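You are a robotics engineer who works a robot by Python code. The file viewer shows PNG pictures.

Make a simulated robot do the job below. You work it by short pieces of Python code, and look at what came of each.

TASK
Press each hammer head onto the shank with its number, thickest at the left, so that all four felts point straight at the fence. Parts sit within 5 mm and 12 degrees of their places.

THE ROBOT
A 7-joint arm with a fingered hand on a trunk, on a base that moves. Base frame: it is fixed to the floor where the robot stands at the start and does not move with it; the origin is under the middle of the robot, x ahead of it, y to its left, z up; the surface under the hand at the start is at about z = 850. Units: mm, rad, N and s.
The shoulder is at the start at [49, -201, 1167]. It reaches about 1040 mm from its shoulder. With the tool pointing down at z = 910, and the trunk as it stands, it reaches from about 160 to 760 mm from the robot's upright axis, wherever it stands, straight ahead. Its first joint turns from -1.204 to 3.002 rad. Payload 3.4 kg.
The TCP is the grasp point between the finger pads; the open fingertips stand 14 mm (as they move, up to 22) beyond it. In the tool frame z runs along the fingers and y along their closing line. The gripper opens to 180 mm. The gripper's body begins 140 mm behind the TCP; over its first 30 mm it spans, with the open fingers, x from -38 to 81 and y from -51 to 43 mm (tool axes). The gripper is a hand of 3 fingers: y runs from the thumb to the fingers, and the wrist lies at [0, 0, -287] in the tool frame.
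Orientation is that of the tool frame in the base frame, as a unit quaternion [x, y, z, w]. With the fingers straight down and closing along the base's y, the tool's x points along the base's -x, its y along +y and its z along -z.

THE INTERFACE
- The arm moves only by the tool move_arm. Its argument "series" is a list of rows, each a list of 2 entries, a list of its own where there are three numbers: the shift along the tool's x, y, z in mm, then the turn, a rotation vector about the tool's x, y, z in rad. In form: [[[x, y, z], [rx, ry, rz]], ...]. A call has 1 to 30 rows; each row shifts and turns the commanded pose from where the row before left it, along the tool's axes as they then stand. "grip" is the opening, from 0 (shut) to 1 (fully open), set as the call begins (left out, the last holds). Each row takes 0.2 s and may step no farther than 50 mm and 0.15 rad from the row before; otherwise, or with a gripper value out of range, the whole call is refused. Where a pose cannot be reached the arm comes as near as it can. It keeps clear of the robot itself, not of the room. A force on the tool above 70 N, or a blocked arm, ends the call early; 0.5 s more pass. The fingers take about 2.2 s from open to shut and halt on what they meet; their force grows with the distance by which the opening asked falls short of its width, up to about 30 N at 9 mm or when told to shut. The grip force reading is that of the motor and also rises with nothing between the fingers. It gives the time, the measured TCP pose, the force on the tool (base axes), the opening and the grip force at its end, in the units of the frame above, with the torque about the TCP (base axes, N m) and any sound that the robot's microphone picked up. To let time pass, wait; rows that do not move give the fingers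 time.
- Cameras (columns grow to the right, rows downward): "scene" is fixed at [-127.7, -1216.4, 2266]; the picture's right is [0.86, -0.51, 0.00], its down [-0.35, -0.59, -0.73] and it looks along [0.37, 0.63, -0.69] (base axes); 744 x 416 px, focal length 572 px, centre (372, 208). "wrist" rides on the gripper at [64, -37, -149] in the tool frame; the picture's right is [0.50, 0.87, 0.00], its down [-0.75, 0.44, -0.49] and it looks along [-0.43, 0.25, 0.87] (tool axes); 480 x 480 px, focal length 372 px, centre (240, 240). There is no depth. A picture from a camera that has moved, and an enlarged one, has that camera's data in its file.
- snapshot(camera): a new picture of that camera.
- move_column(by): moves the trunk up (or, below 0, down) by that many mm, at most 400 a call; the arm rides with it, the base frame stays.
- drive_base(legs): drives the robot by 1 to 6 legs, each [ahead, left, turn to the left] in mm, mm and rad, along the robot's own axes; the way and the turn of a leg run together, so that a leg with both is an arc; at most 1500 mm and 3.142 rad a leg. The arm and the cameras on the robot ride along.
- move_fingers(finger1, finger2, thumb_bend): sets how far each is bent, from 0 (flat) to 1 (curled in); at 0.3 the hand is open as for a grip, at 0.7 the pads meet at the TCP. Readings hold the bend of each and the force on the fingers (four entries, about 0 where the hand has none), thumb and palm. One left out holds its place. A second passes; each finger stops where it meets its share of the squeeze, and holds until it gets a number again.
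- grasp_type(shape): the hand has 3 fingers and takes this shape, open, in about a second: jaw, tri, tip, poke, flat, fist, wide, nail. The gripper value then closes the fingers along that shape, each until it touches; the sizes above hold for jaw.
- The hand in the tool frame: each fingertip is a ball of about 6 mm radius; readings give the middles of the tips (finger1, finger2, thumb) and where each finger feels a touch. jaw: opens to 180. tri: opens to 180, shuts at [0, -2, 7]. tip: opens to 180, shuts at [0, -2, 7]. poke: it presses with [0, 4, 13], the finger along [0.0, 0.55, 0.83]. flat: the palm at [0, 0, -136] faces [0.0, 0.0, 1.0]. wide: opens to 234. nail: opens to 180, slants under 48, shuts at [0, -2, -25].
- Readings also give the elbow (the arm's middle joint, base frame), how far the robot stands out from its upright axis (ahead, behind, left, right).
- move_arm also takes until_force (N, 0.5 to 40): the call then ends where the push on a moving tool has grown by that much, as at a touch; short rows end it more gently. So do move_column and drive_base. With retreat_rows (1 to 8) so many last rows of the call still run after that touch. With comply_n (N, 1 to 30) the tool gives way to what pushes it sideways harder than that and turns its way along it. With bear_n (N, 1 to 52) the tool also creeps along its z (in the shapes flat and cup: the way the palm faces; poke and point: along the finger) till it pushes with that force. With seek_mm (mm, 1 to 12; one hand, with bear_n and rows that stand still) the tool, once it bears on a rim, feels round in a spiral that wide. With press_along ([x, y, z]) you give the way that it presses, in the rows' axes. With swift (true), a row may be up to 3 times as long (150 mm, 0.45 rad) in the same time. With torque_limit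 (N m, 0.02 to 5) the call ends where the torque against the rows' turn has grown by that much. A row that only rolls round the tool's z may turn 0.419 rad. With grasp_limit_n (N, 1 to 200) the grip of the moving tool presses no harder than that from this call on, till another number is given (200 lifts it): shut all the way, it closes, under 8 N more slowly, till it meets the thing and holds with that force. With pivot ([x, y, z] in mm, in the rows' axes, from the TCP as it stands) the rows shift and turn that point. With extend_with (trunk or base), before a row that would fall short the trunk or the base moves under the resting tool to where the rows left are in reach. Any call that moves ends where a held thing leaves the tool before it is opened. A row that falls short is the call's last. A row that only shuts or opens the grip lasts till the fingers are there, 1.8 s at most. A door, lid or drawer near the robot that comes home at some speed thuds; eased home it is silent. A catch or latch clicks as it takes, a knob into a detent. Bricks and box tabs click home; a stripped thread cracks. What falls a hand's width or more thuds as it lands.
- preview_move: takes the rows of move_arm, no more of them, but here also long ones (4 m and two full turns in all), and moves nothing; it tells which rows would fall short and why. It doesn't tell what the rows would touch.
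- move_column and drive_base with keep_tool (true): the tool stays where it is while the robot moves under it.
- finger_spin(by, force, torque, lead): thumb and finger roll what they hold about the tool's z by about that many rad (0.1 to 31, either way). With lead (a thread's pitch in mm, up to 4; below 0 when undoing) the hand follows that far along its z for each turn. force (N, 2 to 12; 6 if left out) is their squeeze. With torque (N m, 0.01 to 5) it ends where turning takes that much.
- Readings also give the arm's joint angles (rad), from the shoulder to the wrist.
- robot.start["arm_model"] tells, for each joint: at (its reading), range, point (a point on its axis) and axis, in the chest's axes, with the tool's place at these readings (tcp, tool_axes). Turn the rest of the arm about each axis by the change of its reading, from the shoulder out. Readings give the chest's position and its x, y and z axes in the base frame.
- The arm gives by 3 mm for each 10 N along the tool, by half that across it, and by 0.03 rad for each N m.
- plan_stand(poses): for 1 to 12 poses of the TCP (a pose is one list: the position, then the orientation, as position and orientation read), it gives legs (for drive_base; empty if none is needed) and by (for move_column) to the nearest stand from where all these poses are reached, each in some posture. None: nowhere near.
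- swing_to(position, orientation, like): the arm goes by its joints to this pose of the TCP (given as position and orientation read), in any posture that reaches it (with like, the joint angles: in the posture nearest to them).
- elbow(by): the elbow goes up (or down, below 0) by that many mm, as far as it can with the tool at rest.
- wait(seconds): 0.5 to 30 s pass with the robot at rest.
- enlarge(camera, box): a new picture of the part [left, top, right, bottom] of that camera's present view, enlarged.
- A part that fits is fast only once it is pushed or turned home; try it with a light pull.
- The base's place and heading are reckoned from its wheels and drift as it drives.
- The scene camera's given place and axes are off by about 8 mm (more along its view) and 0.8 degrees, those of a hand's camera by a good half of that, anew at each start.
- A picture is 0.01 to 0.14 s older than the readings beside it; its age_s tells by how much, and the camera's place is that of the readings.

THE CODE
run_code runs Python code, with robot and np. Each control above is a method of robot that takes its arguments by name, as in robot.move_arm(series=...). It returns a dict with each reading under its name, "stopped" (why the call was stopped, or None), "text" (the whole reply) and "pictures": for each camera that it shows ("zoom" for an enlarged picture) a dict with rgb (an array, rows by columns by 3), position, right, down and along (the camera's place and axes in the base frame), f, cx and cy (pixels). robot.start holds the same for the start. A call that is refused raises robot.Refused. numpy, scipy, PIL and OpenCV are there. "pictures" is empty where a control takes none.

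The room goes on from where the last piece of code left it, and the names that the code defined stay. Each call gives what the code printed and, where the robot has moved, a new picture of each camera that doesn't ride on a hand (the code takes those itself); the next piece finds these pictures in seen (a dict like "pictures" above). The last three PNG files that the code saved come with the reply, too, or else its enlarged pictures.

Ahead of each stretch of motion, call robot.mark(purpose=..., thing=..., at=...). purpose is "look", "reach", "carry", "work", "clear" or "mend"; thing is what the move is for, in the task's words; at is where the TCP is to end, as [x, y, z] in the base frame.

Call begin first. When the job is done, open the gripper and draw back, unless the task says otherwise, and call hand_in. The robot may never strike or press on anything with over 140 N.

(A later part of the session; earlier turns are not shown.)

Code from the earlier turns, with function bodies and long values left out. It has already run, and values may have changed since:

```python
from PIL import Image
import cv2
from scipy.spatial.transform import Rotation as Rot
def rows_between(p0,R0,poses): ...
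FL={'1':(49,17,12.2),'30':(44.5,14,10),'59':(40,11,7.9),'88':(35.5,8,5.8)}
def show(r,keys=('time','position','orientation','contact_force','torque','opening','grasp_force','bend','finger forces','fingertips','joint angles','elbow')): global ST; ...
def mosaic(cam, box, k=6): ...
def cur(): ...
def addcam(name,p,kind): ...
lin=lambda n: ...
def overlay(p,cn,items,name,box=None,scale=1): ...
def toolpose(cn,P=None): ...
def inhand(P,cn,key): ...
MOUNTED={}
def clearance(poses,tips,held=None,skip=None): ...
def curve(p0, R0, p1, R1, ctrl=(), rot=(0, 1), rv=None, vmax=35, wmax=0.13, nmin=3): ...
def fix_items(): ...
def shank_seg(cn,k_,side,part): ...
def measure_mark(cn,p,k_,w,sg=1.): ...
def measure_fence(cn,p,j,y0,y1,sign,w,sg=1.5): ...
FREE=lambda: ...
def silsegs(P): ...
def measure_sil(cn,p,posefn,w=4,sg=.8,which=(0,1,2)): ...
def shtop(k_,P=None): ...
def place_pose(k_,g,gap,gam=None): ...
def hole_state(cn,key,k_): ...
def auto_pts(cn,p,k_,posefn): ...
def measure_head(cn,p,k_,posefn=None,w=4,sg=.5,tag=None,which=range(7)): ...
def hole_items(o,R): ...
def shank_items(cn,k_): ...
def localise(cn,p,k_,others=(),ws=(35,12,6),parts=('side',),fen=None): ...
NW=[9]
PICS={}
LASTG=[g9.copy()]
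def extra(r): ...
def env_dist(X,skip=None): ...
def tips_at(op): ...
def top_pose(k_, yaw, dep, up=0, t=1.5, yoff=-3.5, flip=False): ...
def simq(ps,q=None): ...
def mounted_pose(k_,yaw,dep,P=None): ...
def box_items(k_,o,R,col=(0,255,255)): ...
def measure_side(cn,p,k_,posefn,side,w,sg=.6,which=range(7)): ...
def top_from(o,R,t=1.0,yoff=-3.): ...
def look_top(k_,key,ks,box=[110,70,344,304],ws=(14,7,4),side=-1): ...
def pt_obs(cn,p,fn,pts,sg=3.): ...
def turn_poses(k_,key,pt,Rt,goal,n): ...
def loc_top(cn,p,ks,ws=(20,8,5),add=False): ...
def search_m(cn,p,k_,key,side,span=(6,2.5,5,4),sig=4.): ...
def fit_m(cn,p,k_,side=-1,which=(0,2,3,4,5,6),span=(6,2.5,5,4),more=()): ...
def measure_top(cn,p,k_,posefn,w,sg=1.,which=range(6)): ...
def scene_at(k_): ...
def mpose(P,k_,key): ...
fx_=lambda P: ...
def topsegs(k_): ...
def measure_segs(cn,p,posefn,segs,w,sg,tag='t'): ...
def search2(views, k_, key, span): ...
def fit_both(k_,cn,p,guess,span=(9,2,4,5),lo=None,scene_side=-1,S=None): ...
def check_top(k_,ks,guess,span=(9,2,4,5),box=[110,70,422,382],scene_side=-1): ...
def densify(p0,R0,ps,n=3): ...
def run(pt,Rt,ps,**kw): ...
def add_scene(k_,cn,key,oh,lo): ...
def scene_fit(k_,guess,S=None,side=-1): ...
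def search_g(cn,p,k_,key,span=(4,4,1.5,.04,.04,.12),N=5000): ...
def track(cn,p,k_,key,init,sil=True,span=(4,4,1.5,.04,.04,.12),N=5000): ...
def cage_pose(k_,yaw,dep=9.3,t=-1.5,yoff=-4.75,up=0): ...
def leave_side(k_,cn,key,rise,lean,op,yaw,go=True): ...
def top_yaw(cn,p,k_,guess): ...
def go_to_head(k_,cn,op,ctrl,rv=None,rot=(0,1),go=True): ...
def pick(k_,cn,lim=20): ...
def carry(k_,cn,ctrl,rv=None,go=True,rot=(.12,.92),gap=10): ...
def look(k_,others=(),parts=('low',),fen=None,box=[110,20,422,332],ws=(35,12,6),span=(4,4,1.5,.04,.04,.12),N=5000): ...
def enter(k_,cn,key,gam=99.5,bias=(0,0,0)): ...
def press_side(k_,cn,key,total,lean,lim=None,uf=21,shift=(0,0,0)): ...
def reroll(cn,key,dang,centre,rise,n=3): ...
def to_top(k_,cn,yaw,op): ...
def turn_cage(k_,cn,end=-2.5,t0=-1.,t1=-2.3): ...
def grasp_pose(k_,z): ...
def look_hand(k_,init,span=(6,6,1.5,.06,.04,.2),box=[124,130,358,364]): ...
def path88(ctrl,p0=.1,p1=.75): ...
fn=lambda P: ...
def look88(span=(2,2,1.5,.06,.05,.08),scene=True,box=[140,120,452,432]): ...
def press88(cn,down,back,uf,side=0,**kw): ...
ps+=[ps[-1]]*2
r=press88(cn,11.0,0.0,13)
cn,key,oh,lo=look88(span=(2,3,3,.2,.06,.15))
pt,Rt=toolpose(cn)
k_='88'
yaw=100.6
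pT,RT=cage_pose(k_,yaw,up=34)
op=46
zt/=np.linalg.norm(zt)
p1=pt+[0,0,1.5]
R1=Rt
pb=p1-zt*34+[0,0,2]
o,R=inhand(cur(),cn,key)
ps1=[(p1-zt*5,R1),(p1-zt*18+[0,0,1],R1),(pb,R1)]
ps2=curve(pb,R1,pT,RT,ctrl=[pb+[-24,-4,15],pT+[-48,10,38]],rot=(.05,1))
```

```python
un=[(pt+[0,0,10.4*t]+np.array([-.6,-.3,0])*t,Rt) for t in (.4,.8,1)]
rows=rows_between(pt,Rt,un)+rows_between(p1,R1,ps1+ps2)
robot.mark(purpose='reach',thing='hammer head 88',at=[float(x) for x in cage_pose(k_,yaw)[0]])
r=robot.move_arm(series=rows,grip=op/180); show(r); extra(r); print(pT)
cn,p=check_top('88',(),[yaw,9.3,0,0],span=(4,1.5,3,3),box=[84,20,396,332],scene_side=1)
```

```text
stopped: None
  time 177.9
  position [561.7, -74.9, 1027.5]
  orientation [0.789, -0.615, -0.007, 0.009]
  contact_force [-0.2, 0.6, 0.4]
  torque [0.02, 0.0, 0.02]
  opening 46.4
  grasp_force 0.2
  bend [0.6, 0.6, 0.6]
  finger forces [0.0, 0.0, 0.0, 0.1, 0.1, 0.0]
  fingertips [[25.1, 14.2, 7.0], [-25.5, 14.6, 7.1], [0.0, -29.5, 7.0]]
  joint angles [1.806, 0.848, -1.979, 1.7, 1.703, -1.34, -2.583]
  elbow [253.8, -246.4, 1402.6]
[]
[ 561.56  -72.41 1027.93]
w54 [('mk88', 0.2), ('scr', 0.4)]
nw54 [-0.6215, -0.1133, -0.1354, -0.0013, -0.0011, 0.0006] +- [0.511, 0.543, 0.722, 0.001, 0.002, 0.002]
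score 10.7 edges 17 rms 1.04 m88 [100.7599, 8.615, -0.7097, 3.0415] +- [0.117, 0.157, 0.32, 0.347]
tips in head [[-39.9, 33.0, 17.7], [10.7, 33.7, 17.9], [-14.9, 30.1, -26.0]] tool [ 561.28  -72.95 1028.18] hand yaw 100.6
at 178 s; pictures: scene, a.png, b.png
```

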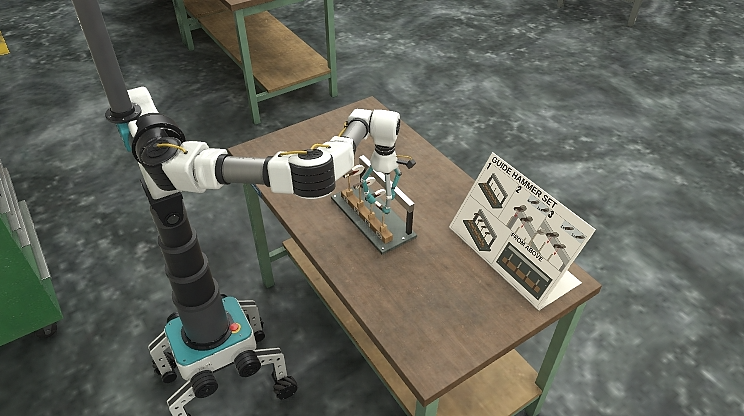

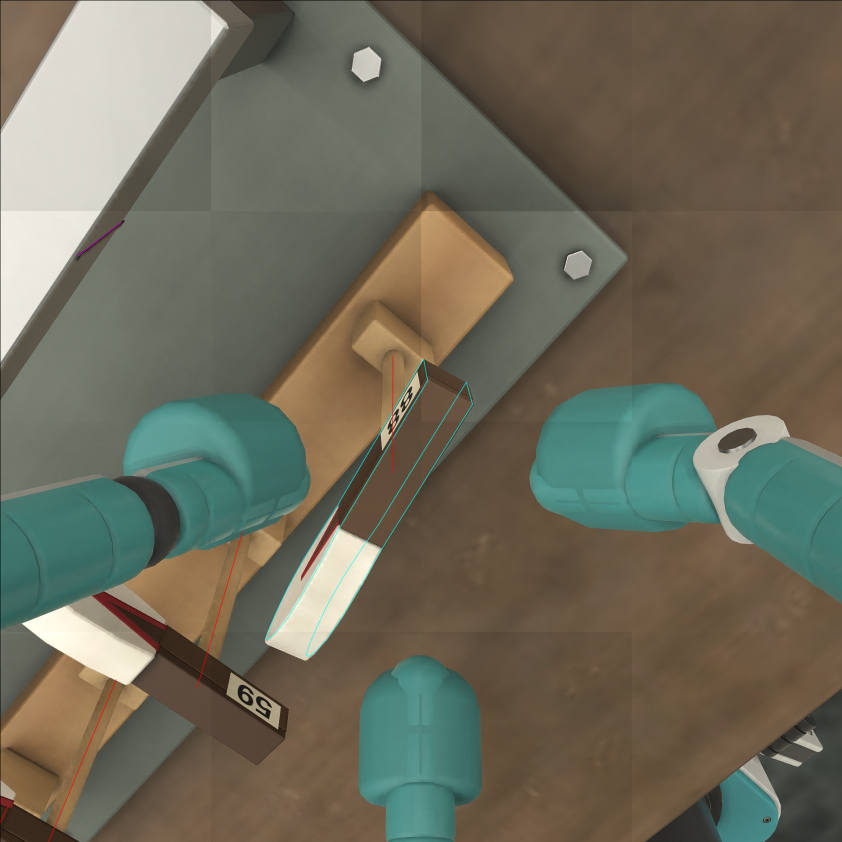

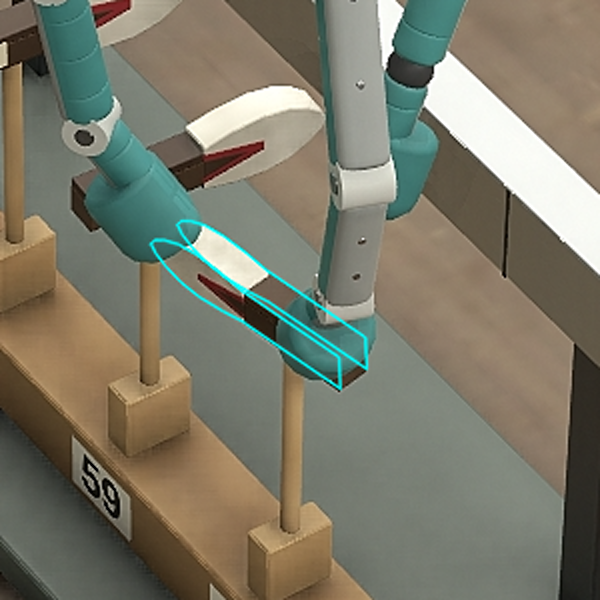

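```python
r=turn_cage('88',cn,end=-2.0,t0=-1.5,t1=-1.8)
cn,p=check_top('88',(),[0,9.3,0,0],span=(7,1.5,3,3),box=[32,20,422,410])
```

```text
0.13178367971962016 {'head59': 23, 'shank59': 25, 'fence': 28, 'posts': 41}
stopped: None
  time 182.9
  position [567.3, -72.0, 995.3]
  orientation [-0.015, 1.0, 0.001, 0.001]
  contact_force [-0.1, 1.7, -0.3]
  torque [0.0, -0.05, 0.04]
  opening 25.6
  grasp_force 0.1
  bend [0.64, 0.64, 0.64]
  finger forces [0.1, 1.1, 0.0, 0.0, 0.1, 0.0]
  fingertips [[17.5, 10.2, 7.4], [-16.4, 10.4, 6.5], [-0.4, -20.7, 7.9]]
  joint angles [1.772, 0.834, -2.026, 1.693, 1.665, -1.248, -0.787]
  elbow [261.7, -242.6, 1393.1]
[]
w55 [('mk59', 0.3), ('mk88', 0.1), ('scr', 0.0), ('scr', 0.7)]
nw55 [-0.0992, 0.031, 0.7052, 0.0001, 0.0013, 0.0032] +- [0.376, 0.492, 0.547, 0.002, 0.002, 0.001]
score 10.7 edges 18 rms 1.05 m88 [-0.4448, 8.8725, 0.908, -0.0601] +- [0.084, 0.143, 0.342, 0.289]
tips in head [[-30.8, -2.1, 11.8], [3.1, -1.7, 11.2], [-13.7, -2.9, -19.5]] tool [566.5  -70.06 993.89] hand yaw -1.9
at 183 s; pictures: scene, a.png, b.png
```

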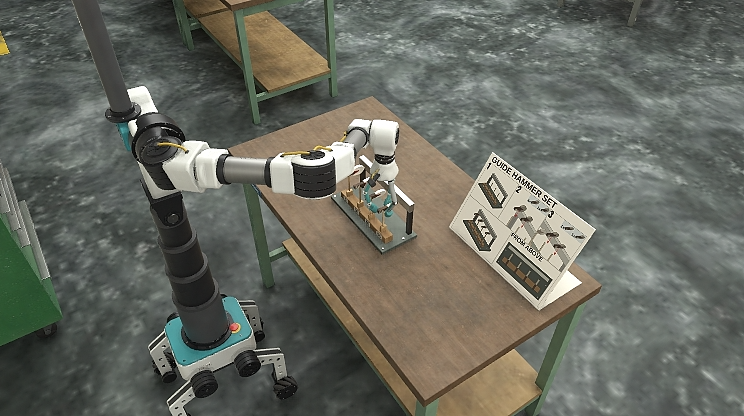

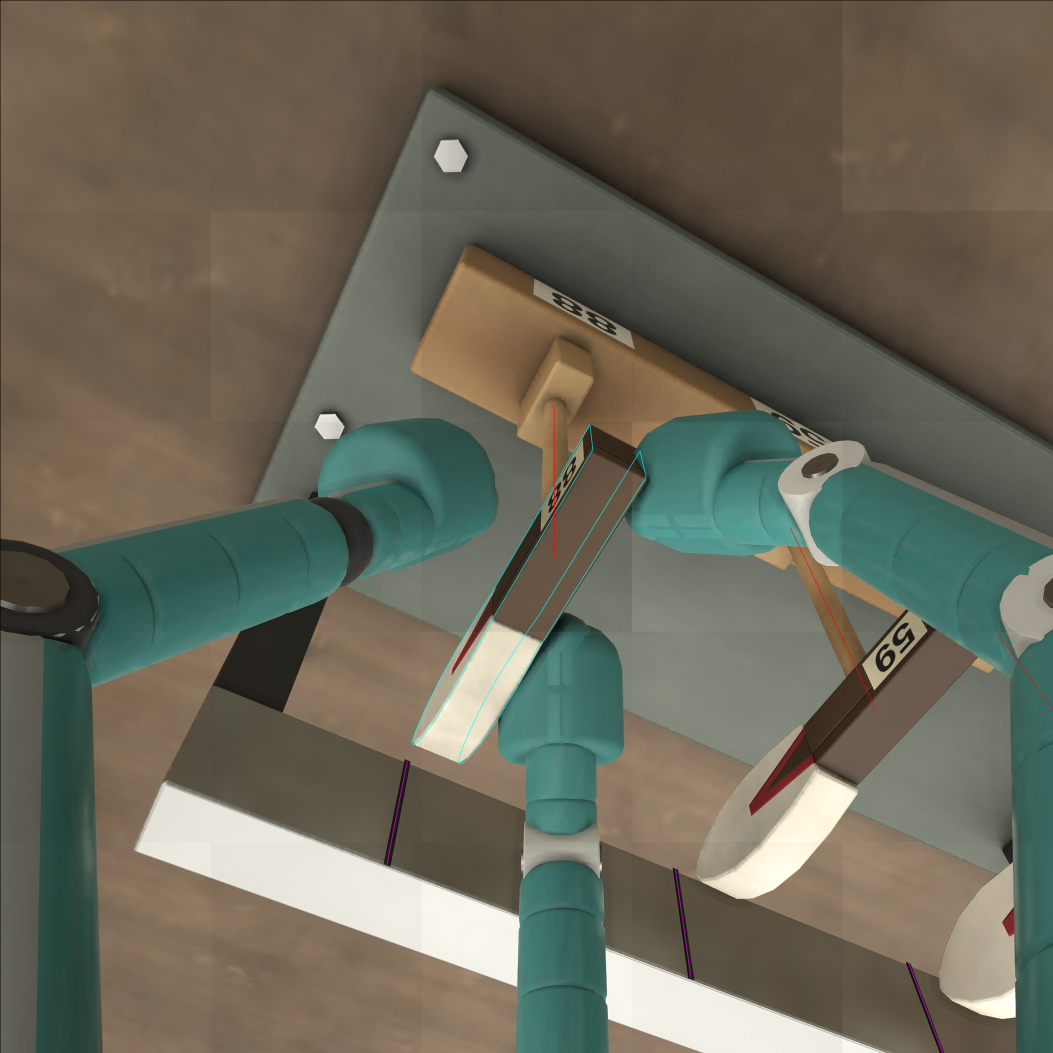

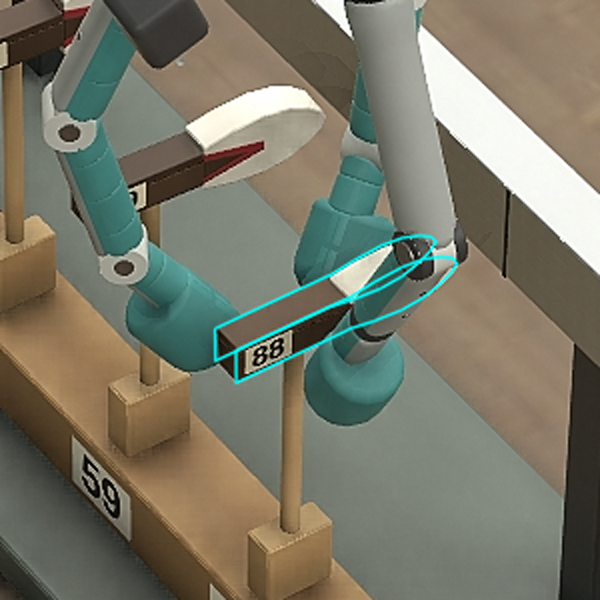

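```python
pt,Rt=toolpose(cn); MOUNTED['88']=(-.4,9.0)
pE=np.array([465.,-45,1135]); p1=pt+Rt[:,1]*2.5+[0,0,4]
ps=[(p1,Rt)]+curve(p1,Rt,pE,Rt,ctrl=[p1+[0,1,70],p1+[-25,10,125]])
OP=96
for i,(pp_,RR) in enumerate([(pt,Rt)]+ps[:5]): 
    op_=min(OP,26+82*(.2*i+.4)); print(i,round(op_),(pp_-pt).round(0),clearance([(pp_,RR)],tips_at(op_)))
rows=rows_between(pt,Rt,ps); pv=robot.preview_move(series=rows)['text']; print(len(rows),pv)
ok=pv.startswith('every') and all(min(clearance([(a,b)],tips_at(min(OP,26+82*(.2*i+.4)))).values())>=5 for i,(a,b) in enumerate([(pt,Rt)]+ps))
print(ok)
if ok:
    robot.mark(purpose='clear',thing='hammer head 88',at=[float(x) for x in pE])
    r=robot.move_arm(series=rows,grip=OP/180); show(r); extra(r)
    p=mosaic('wrist',[0,0,480,480]); Image.fromarray(cv2.resize(p['rgb'],(1200,1200),interpolation=cv2.INTER_AREA)).save('a.png')
    S=mosaic('scene',[310,140,440,265]); Image.fromarray(cv2.resize(S['rgb'],None,fx=1.5,fy=1.5,interpolation=cv2.INTER_CUBIC)).save('b.png')
```

```text
0 59 [0. 0. 0.] {'head88': 6, 'fence': 16, 'shank88': 24, 'head59': 30}
1 75 [-0.  2.  4.] {'fence': 9, 'head88': 13, 'head59': 24, 'shank88': 30}
2 92 [-0.  3. 16.] {'fence': 7, 'head88': 18, 'head59': 24, 'shank88': 39}
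3 96 [-3.  4. 40.] {'fence': 27, 'head88': 33, 'head59': 37, 'shank88': 50}
4 96 [-10.   6.  69.] {'fence': 54, 'head59': 58, 'head88': 59, 'shank88': 70}
5 96 [-23.  10.  95.] {'head59': 80, 'fence': 84, 'head88': 85, 'shank59': 90}
9 every row is in reach
fingertips at the last pose, as now bent (base frame): [[448.0, -36.0, 1128.0], [482.0, -35.0, 1128.0], [466.0, -66.0, 1127.0]]
True
stopped: None
  time 185.2
  position [466.7, -46.4, 1135.9]
  orientation [-0.015, 1.0, 0.001, 0.001]
  contact_force [0.1, 0.5, 0.2]
  torque [0.0, -0.01, 0.03]
  opening 96.2
  grasp_force 0.1
  bend [0.49, 0.49, 0.49]
  finger forces [0.0, 0.0, 0.1, 0.0, 0.0, 0.0]
  fingertips [[46.2, 26.8, 7.5], [-47.3, 27.1, 6.2], [-0.3, -54.3, 8.2]]
  joint angles [2.066, 1.005, -1.962, 2.079, 1.806, -1.475, -0.59]
  elbow [191.0, -289.7, 1450.4]
[]
at 185 s; pictures: scene, a.png, b.png
```

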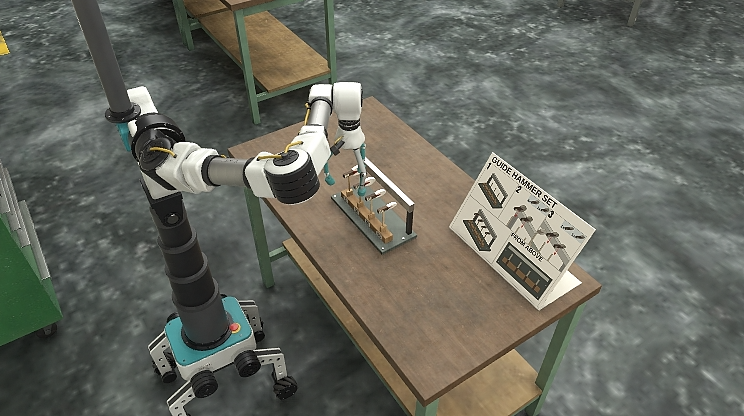

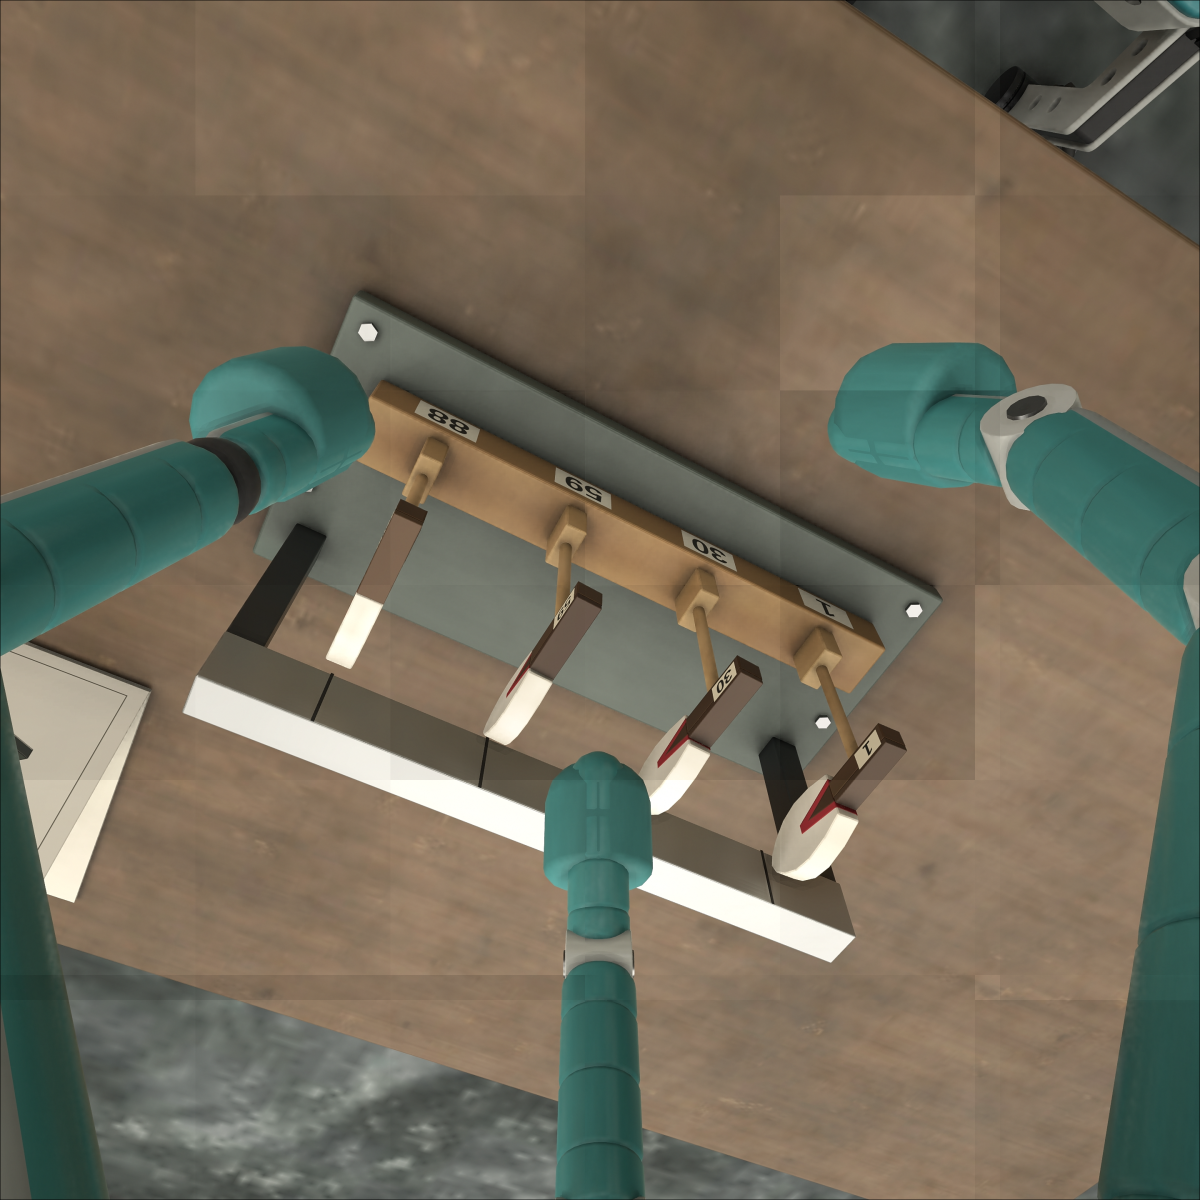

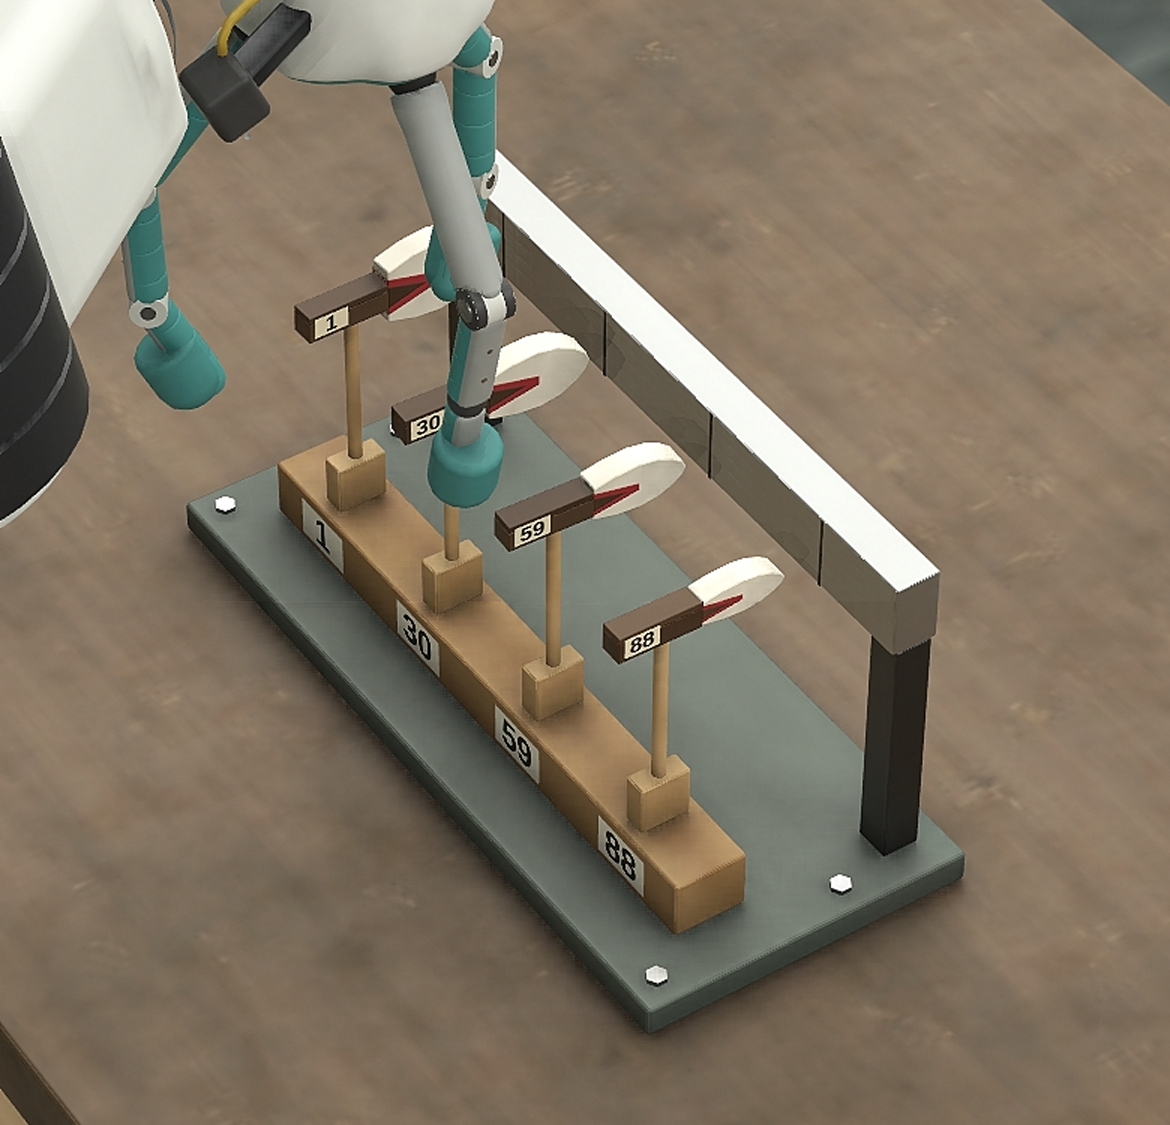

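```python
NW[0]+=1; cn='w%d'%NW[0]; p=mosaic('wrist',[66,100,378,412]); addcam(cn,p,'wrist'); PICS[cn]=p
lo=loc_top(cn,p,('1','30'))
for k_ in ('1','30','59','88'):
    print('head',k_); fit_both(k_,cn,p,[0,9.1,0,0],(5,1.5,3,3),None,-1)
items=fix_items()
for k_ in ('1','30','59','88'): items+=box_items(k_,*mpose(cur(),k_,'m'+k_))
overlay(p,cn,items,'a.png',scale=.65)
S=scene_at('59'); overlay(S,'S',box_items('59',*mpose(cur(),'59','m59')),'b.png',scale=2)
```

```text
w56 [('sh1side', 0.8), ('sh1side', 0.6), ('sh30side', 0.4), ('sh30side', 0.1), ('mk1', 0.1), ('mk59', 0.1), ('mk88', 0.1), ('scr', 0.5), ('scr', 0.2), ('scr', 0.3)]
nw56 [-0.3822, -0.6645, -0.2728, 0.0025, -0.0004, 0.0] +- [0.448, 0.576, 0.382, 0.001, 0.001, 0.001]
head 1
score 14.3 edges 20 rms 0.78 m1 [1.6254, 9.2242, -0.771, 0.2627] +- [0.164, 0.085, 0.242, 0.438]
tips in head [[-163.3, 135.9, -145.5], [-70.0, 138.7, -150.8], [-121.7, 135.2, -229.2]] tool [ 466.42  -44.87 1134.58] hand yaw -1.8
head 30
score 13.1 edges 20 rms 0.65 m30 [-2.8679, 9.3372, 0.8005, -1.2107] +- [0.154, 0.094, 0.288, 0.444]
tips in head [[-151.2, 142.4, -83.2], [-57.7, 142.6, -81.1], [-103.2, 142.5, -163.4]] tool [ 466.42  -44.87 1134.58] hand yaw -1.8
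head 59
score 14.3 edges 21 rms 1.02 m59 [-2.5281, 9.0476, 0.8765, -2.5067] +- [0.114, 0.107, 0.291, 0.429]
tips in head [[-154.6, 141.1, -9.3], [-61.1, 141.1, -7.8], [-107.0, 143.0, -89.8]] tool [ 466.42  -44.87 1134.58] hand yaw -1.8
head 88
score 12.7 edges 13 rms 0.59 m88 [-0.0923, 9.312, -0.7096, 1.1076] +- [0.176, 0.13, 0.334, 0.744]
tips in head [[-159.1, 138.0, 57.7], [-65.7, 140.7, 55.2], [-115.0, 136.1, -24.7]] tool [ 466.42  -44.87 1134.58] hand yaw -1.8
at 185 s; pictures: a.png, b.png
```

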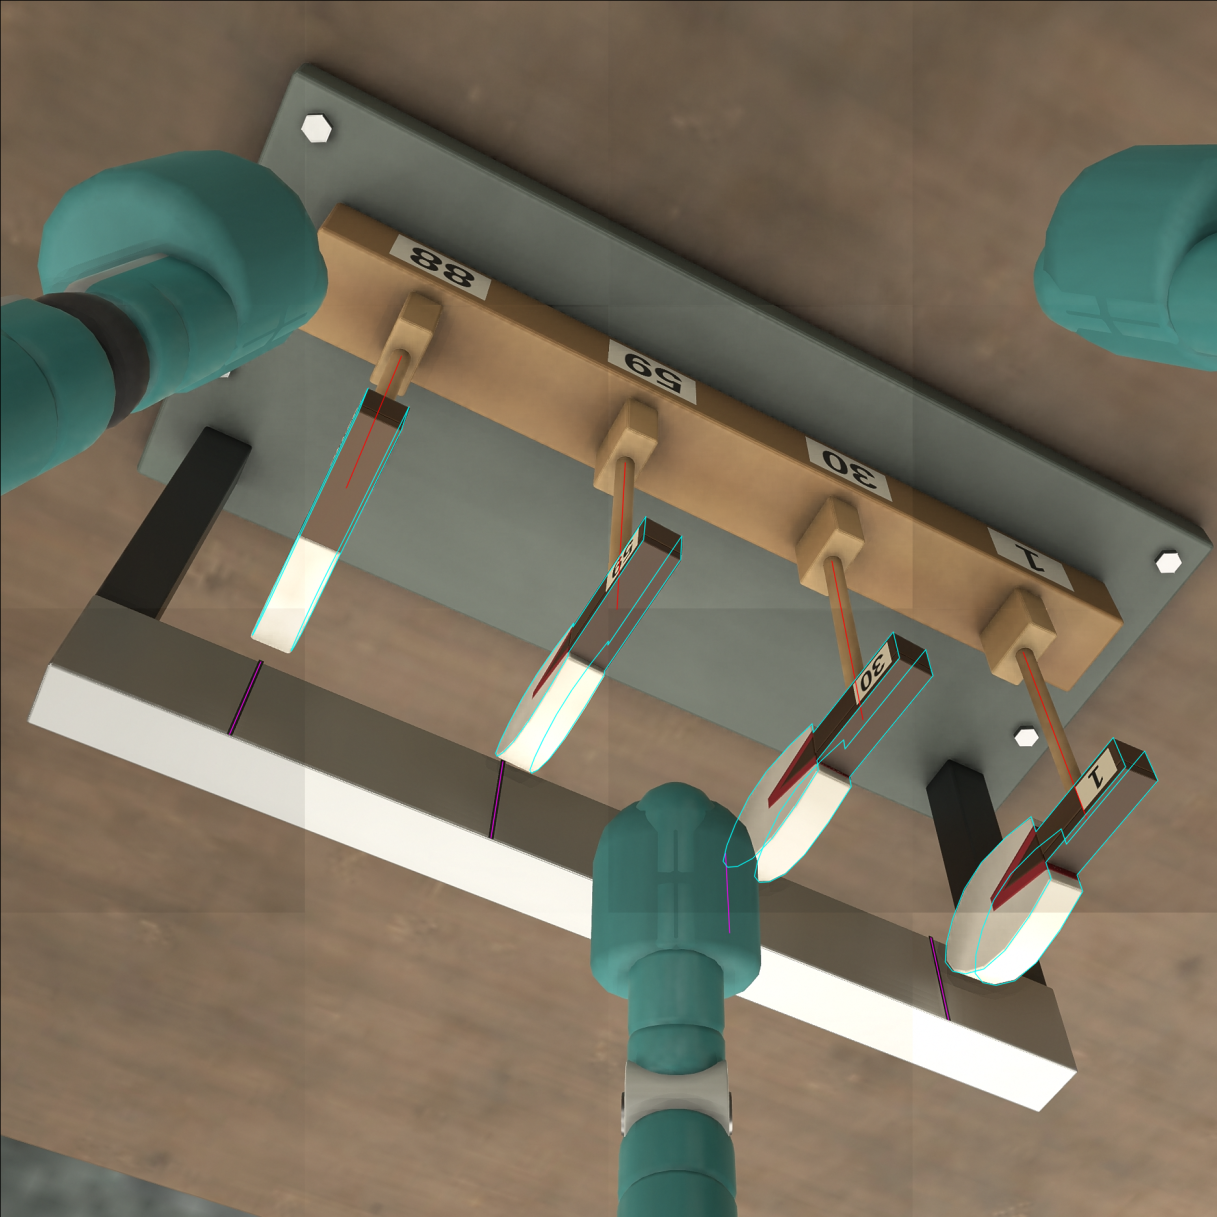

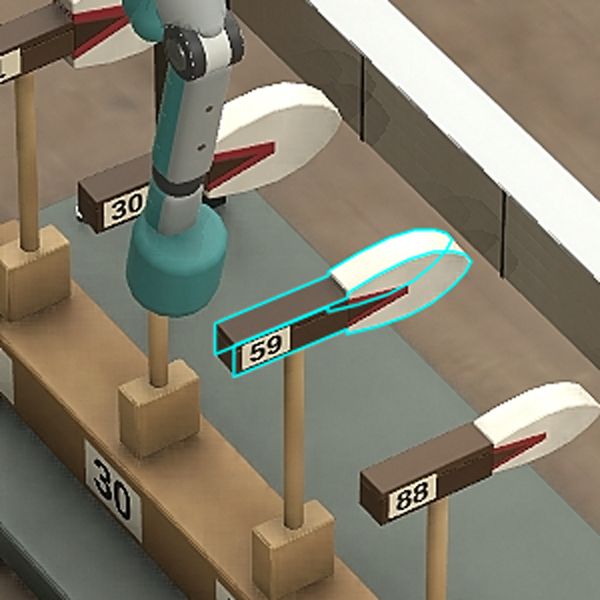

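Request:
hand_in()

```text
Handed in.
```

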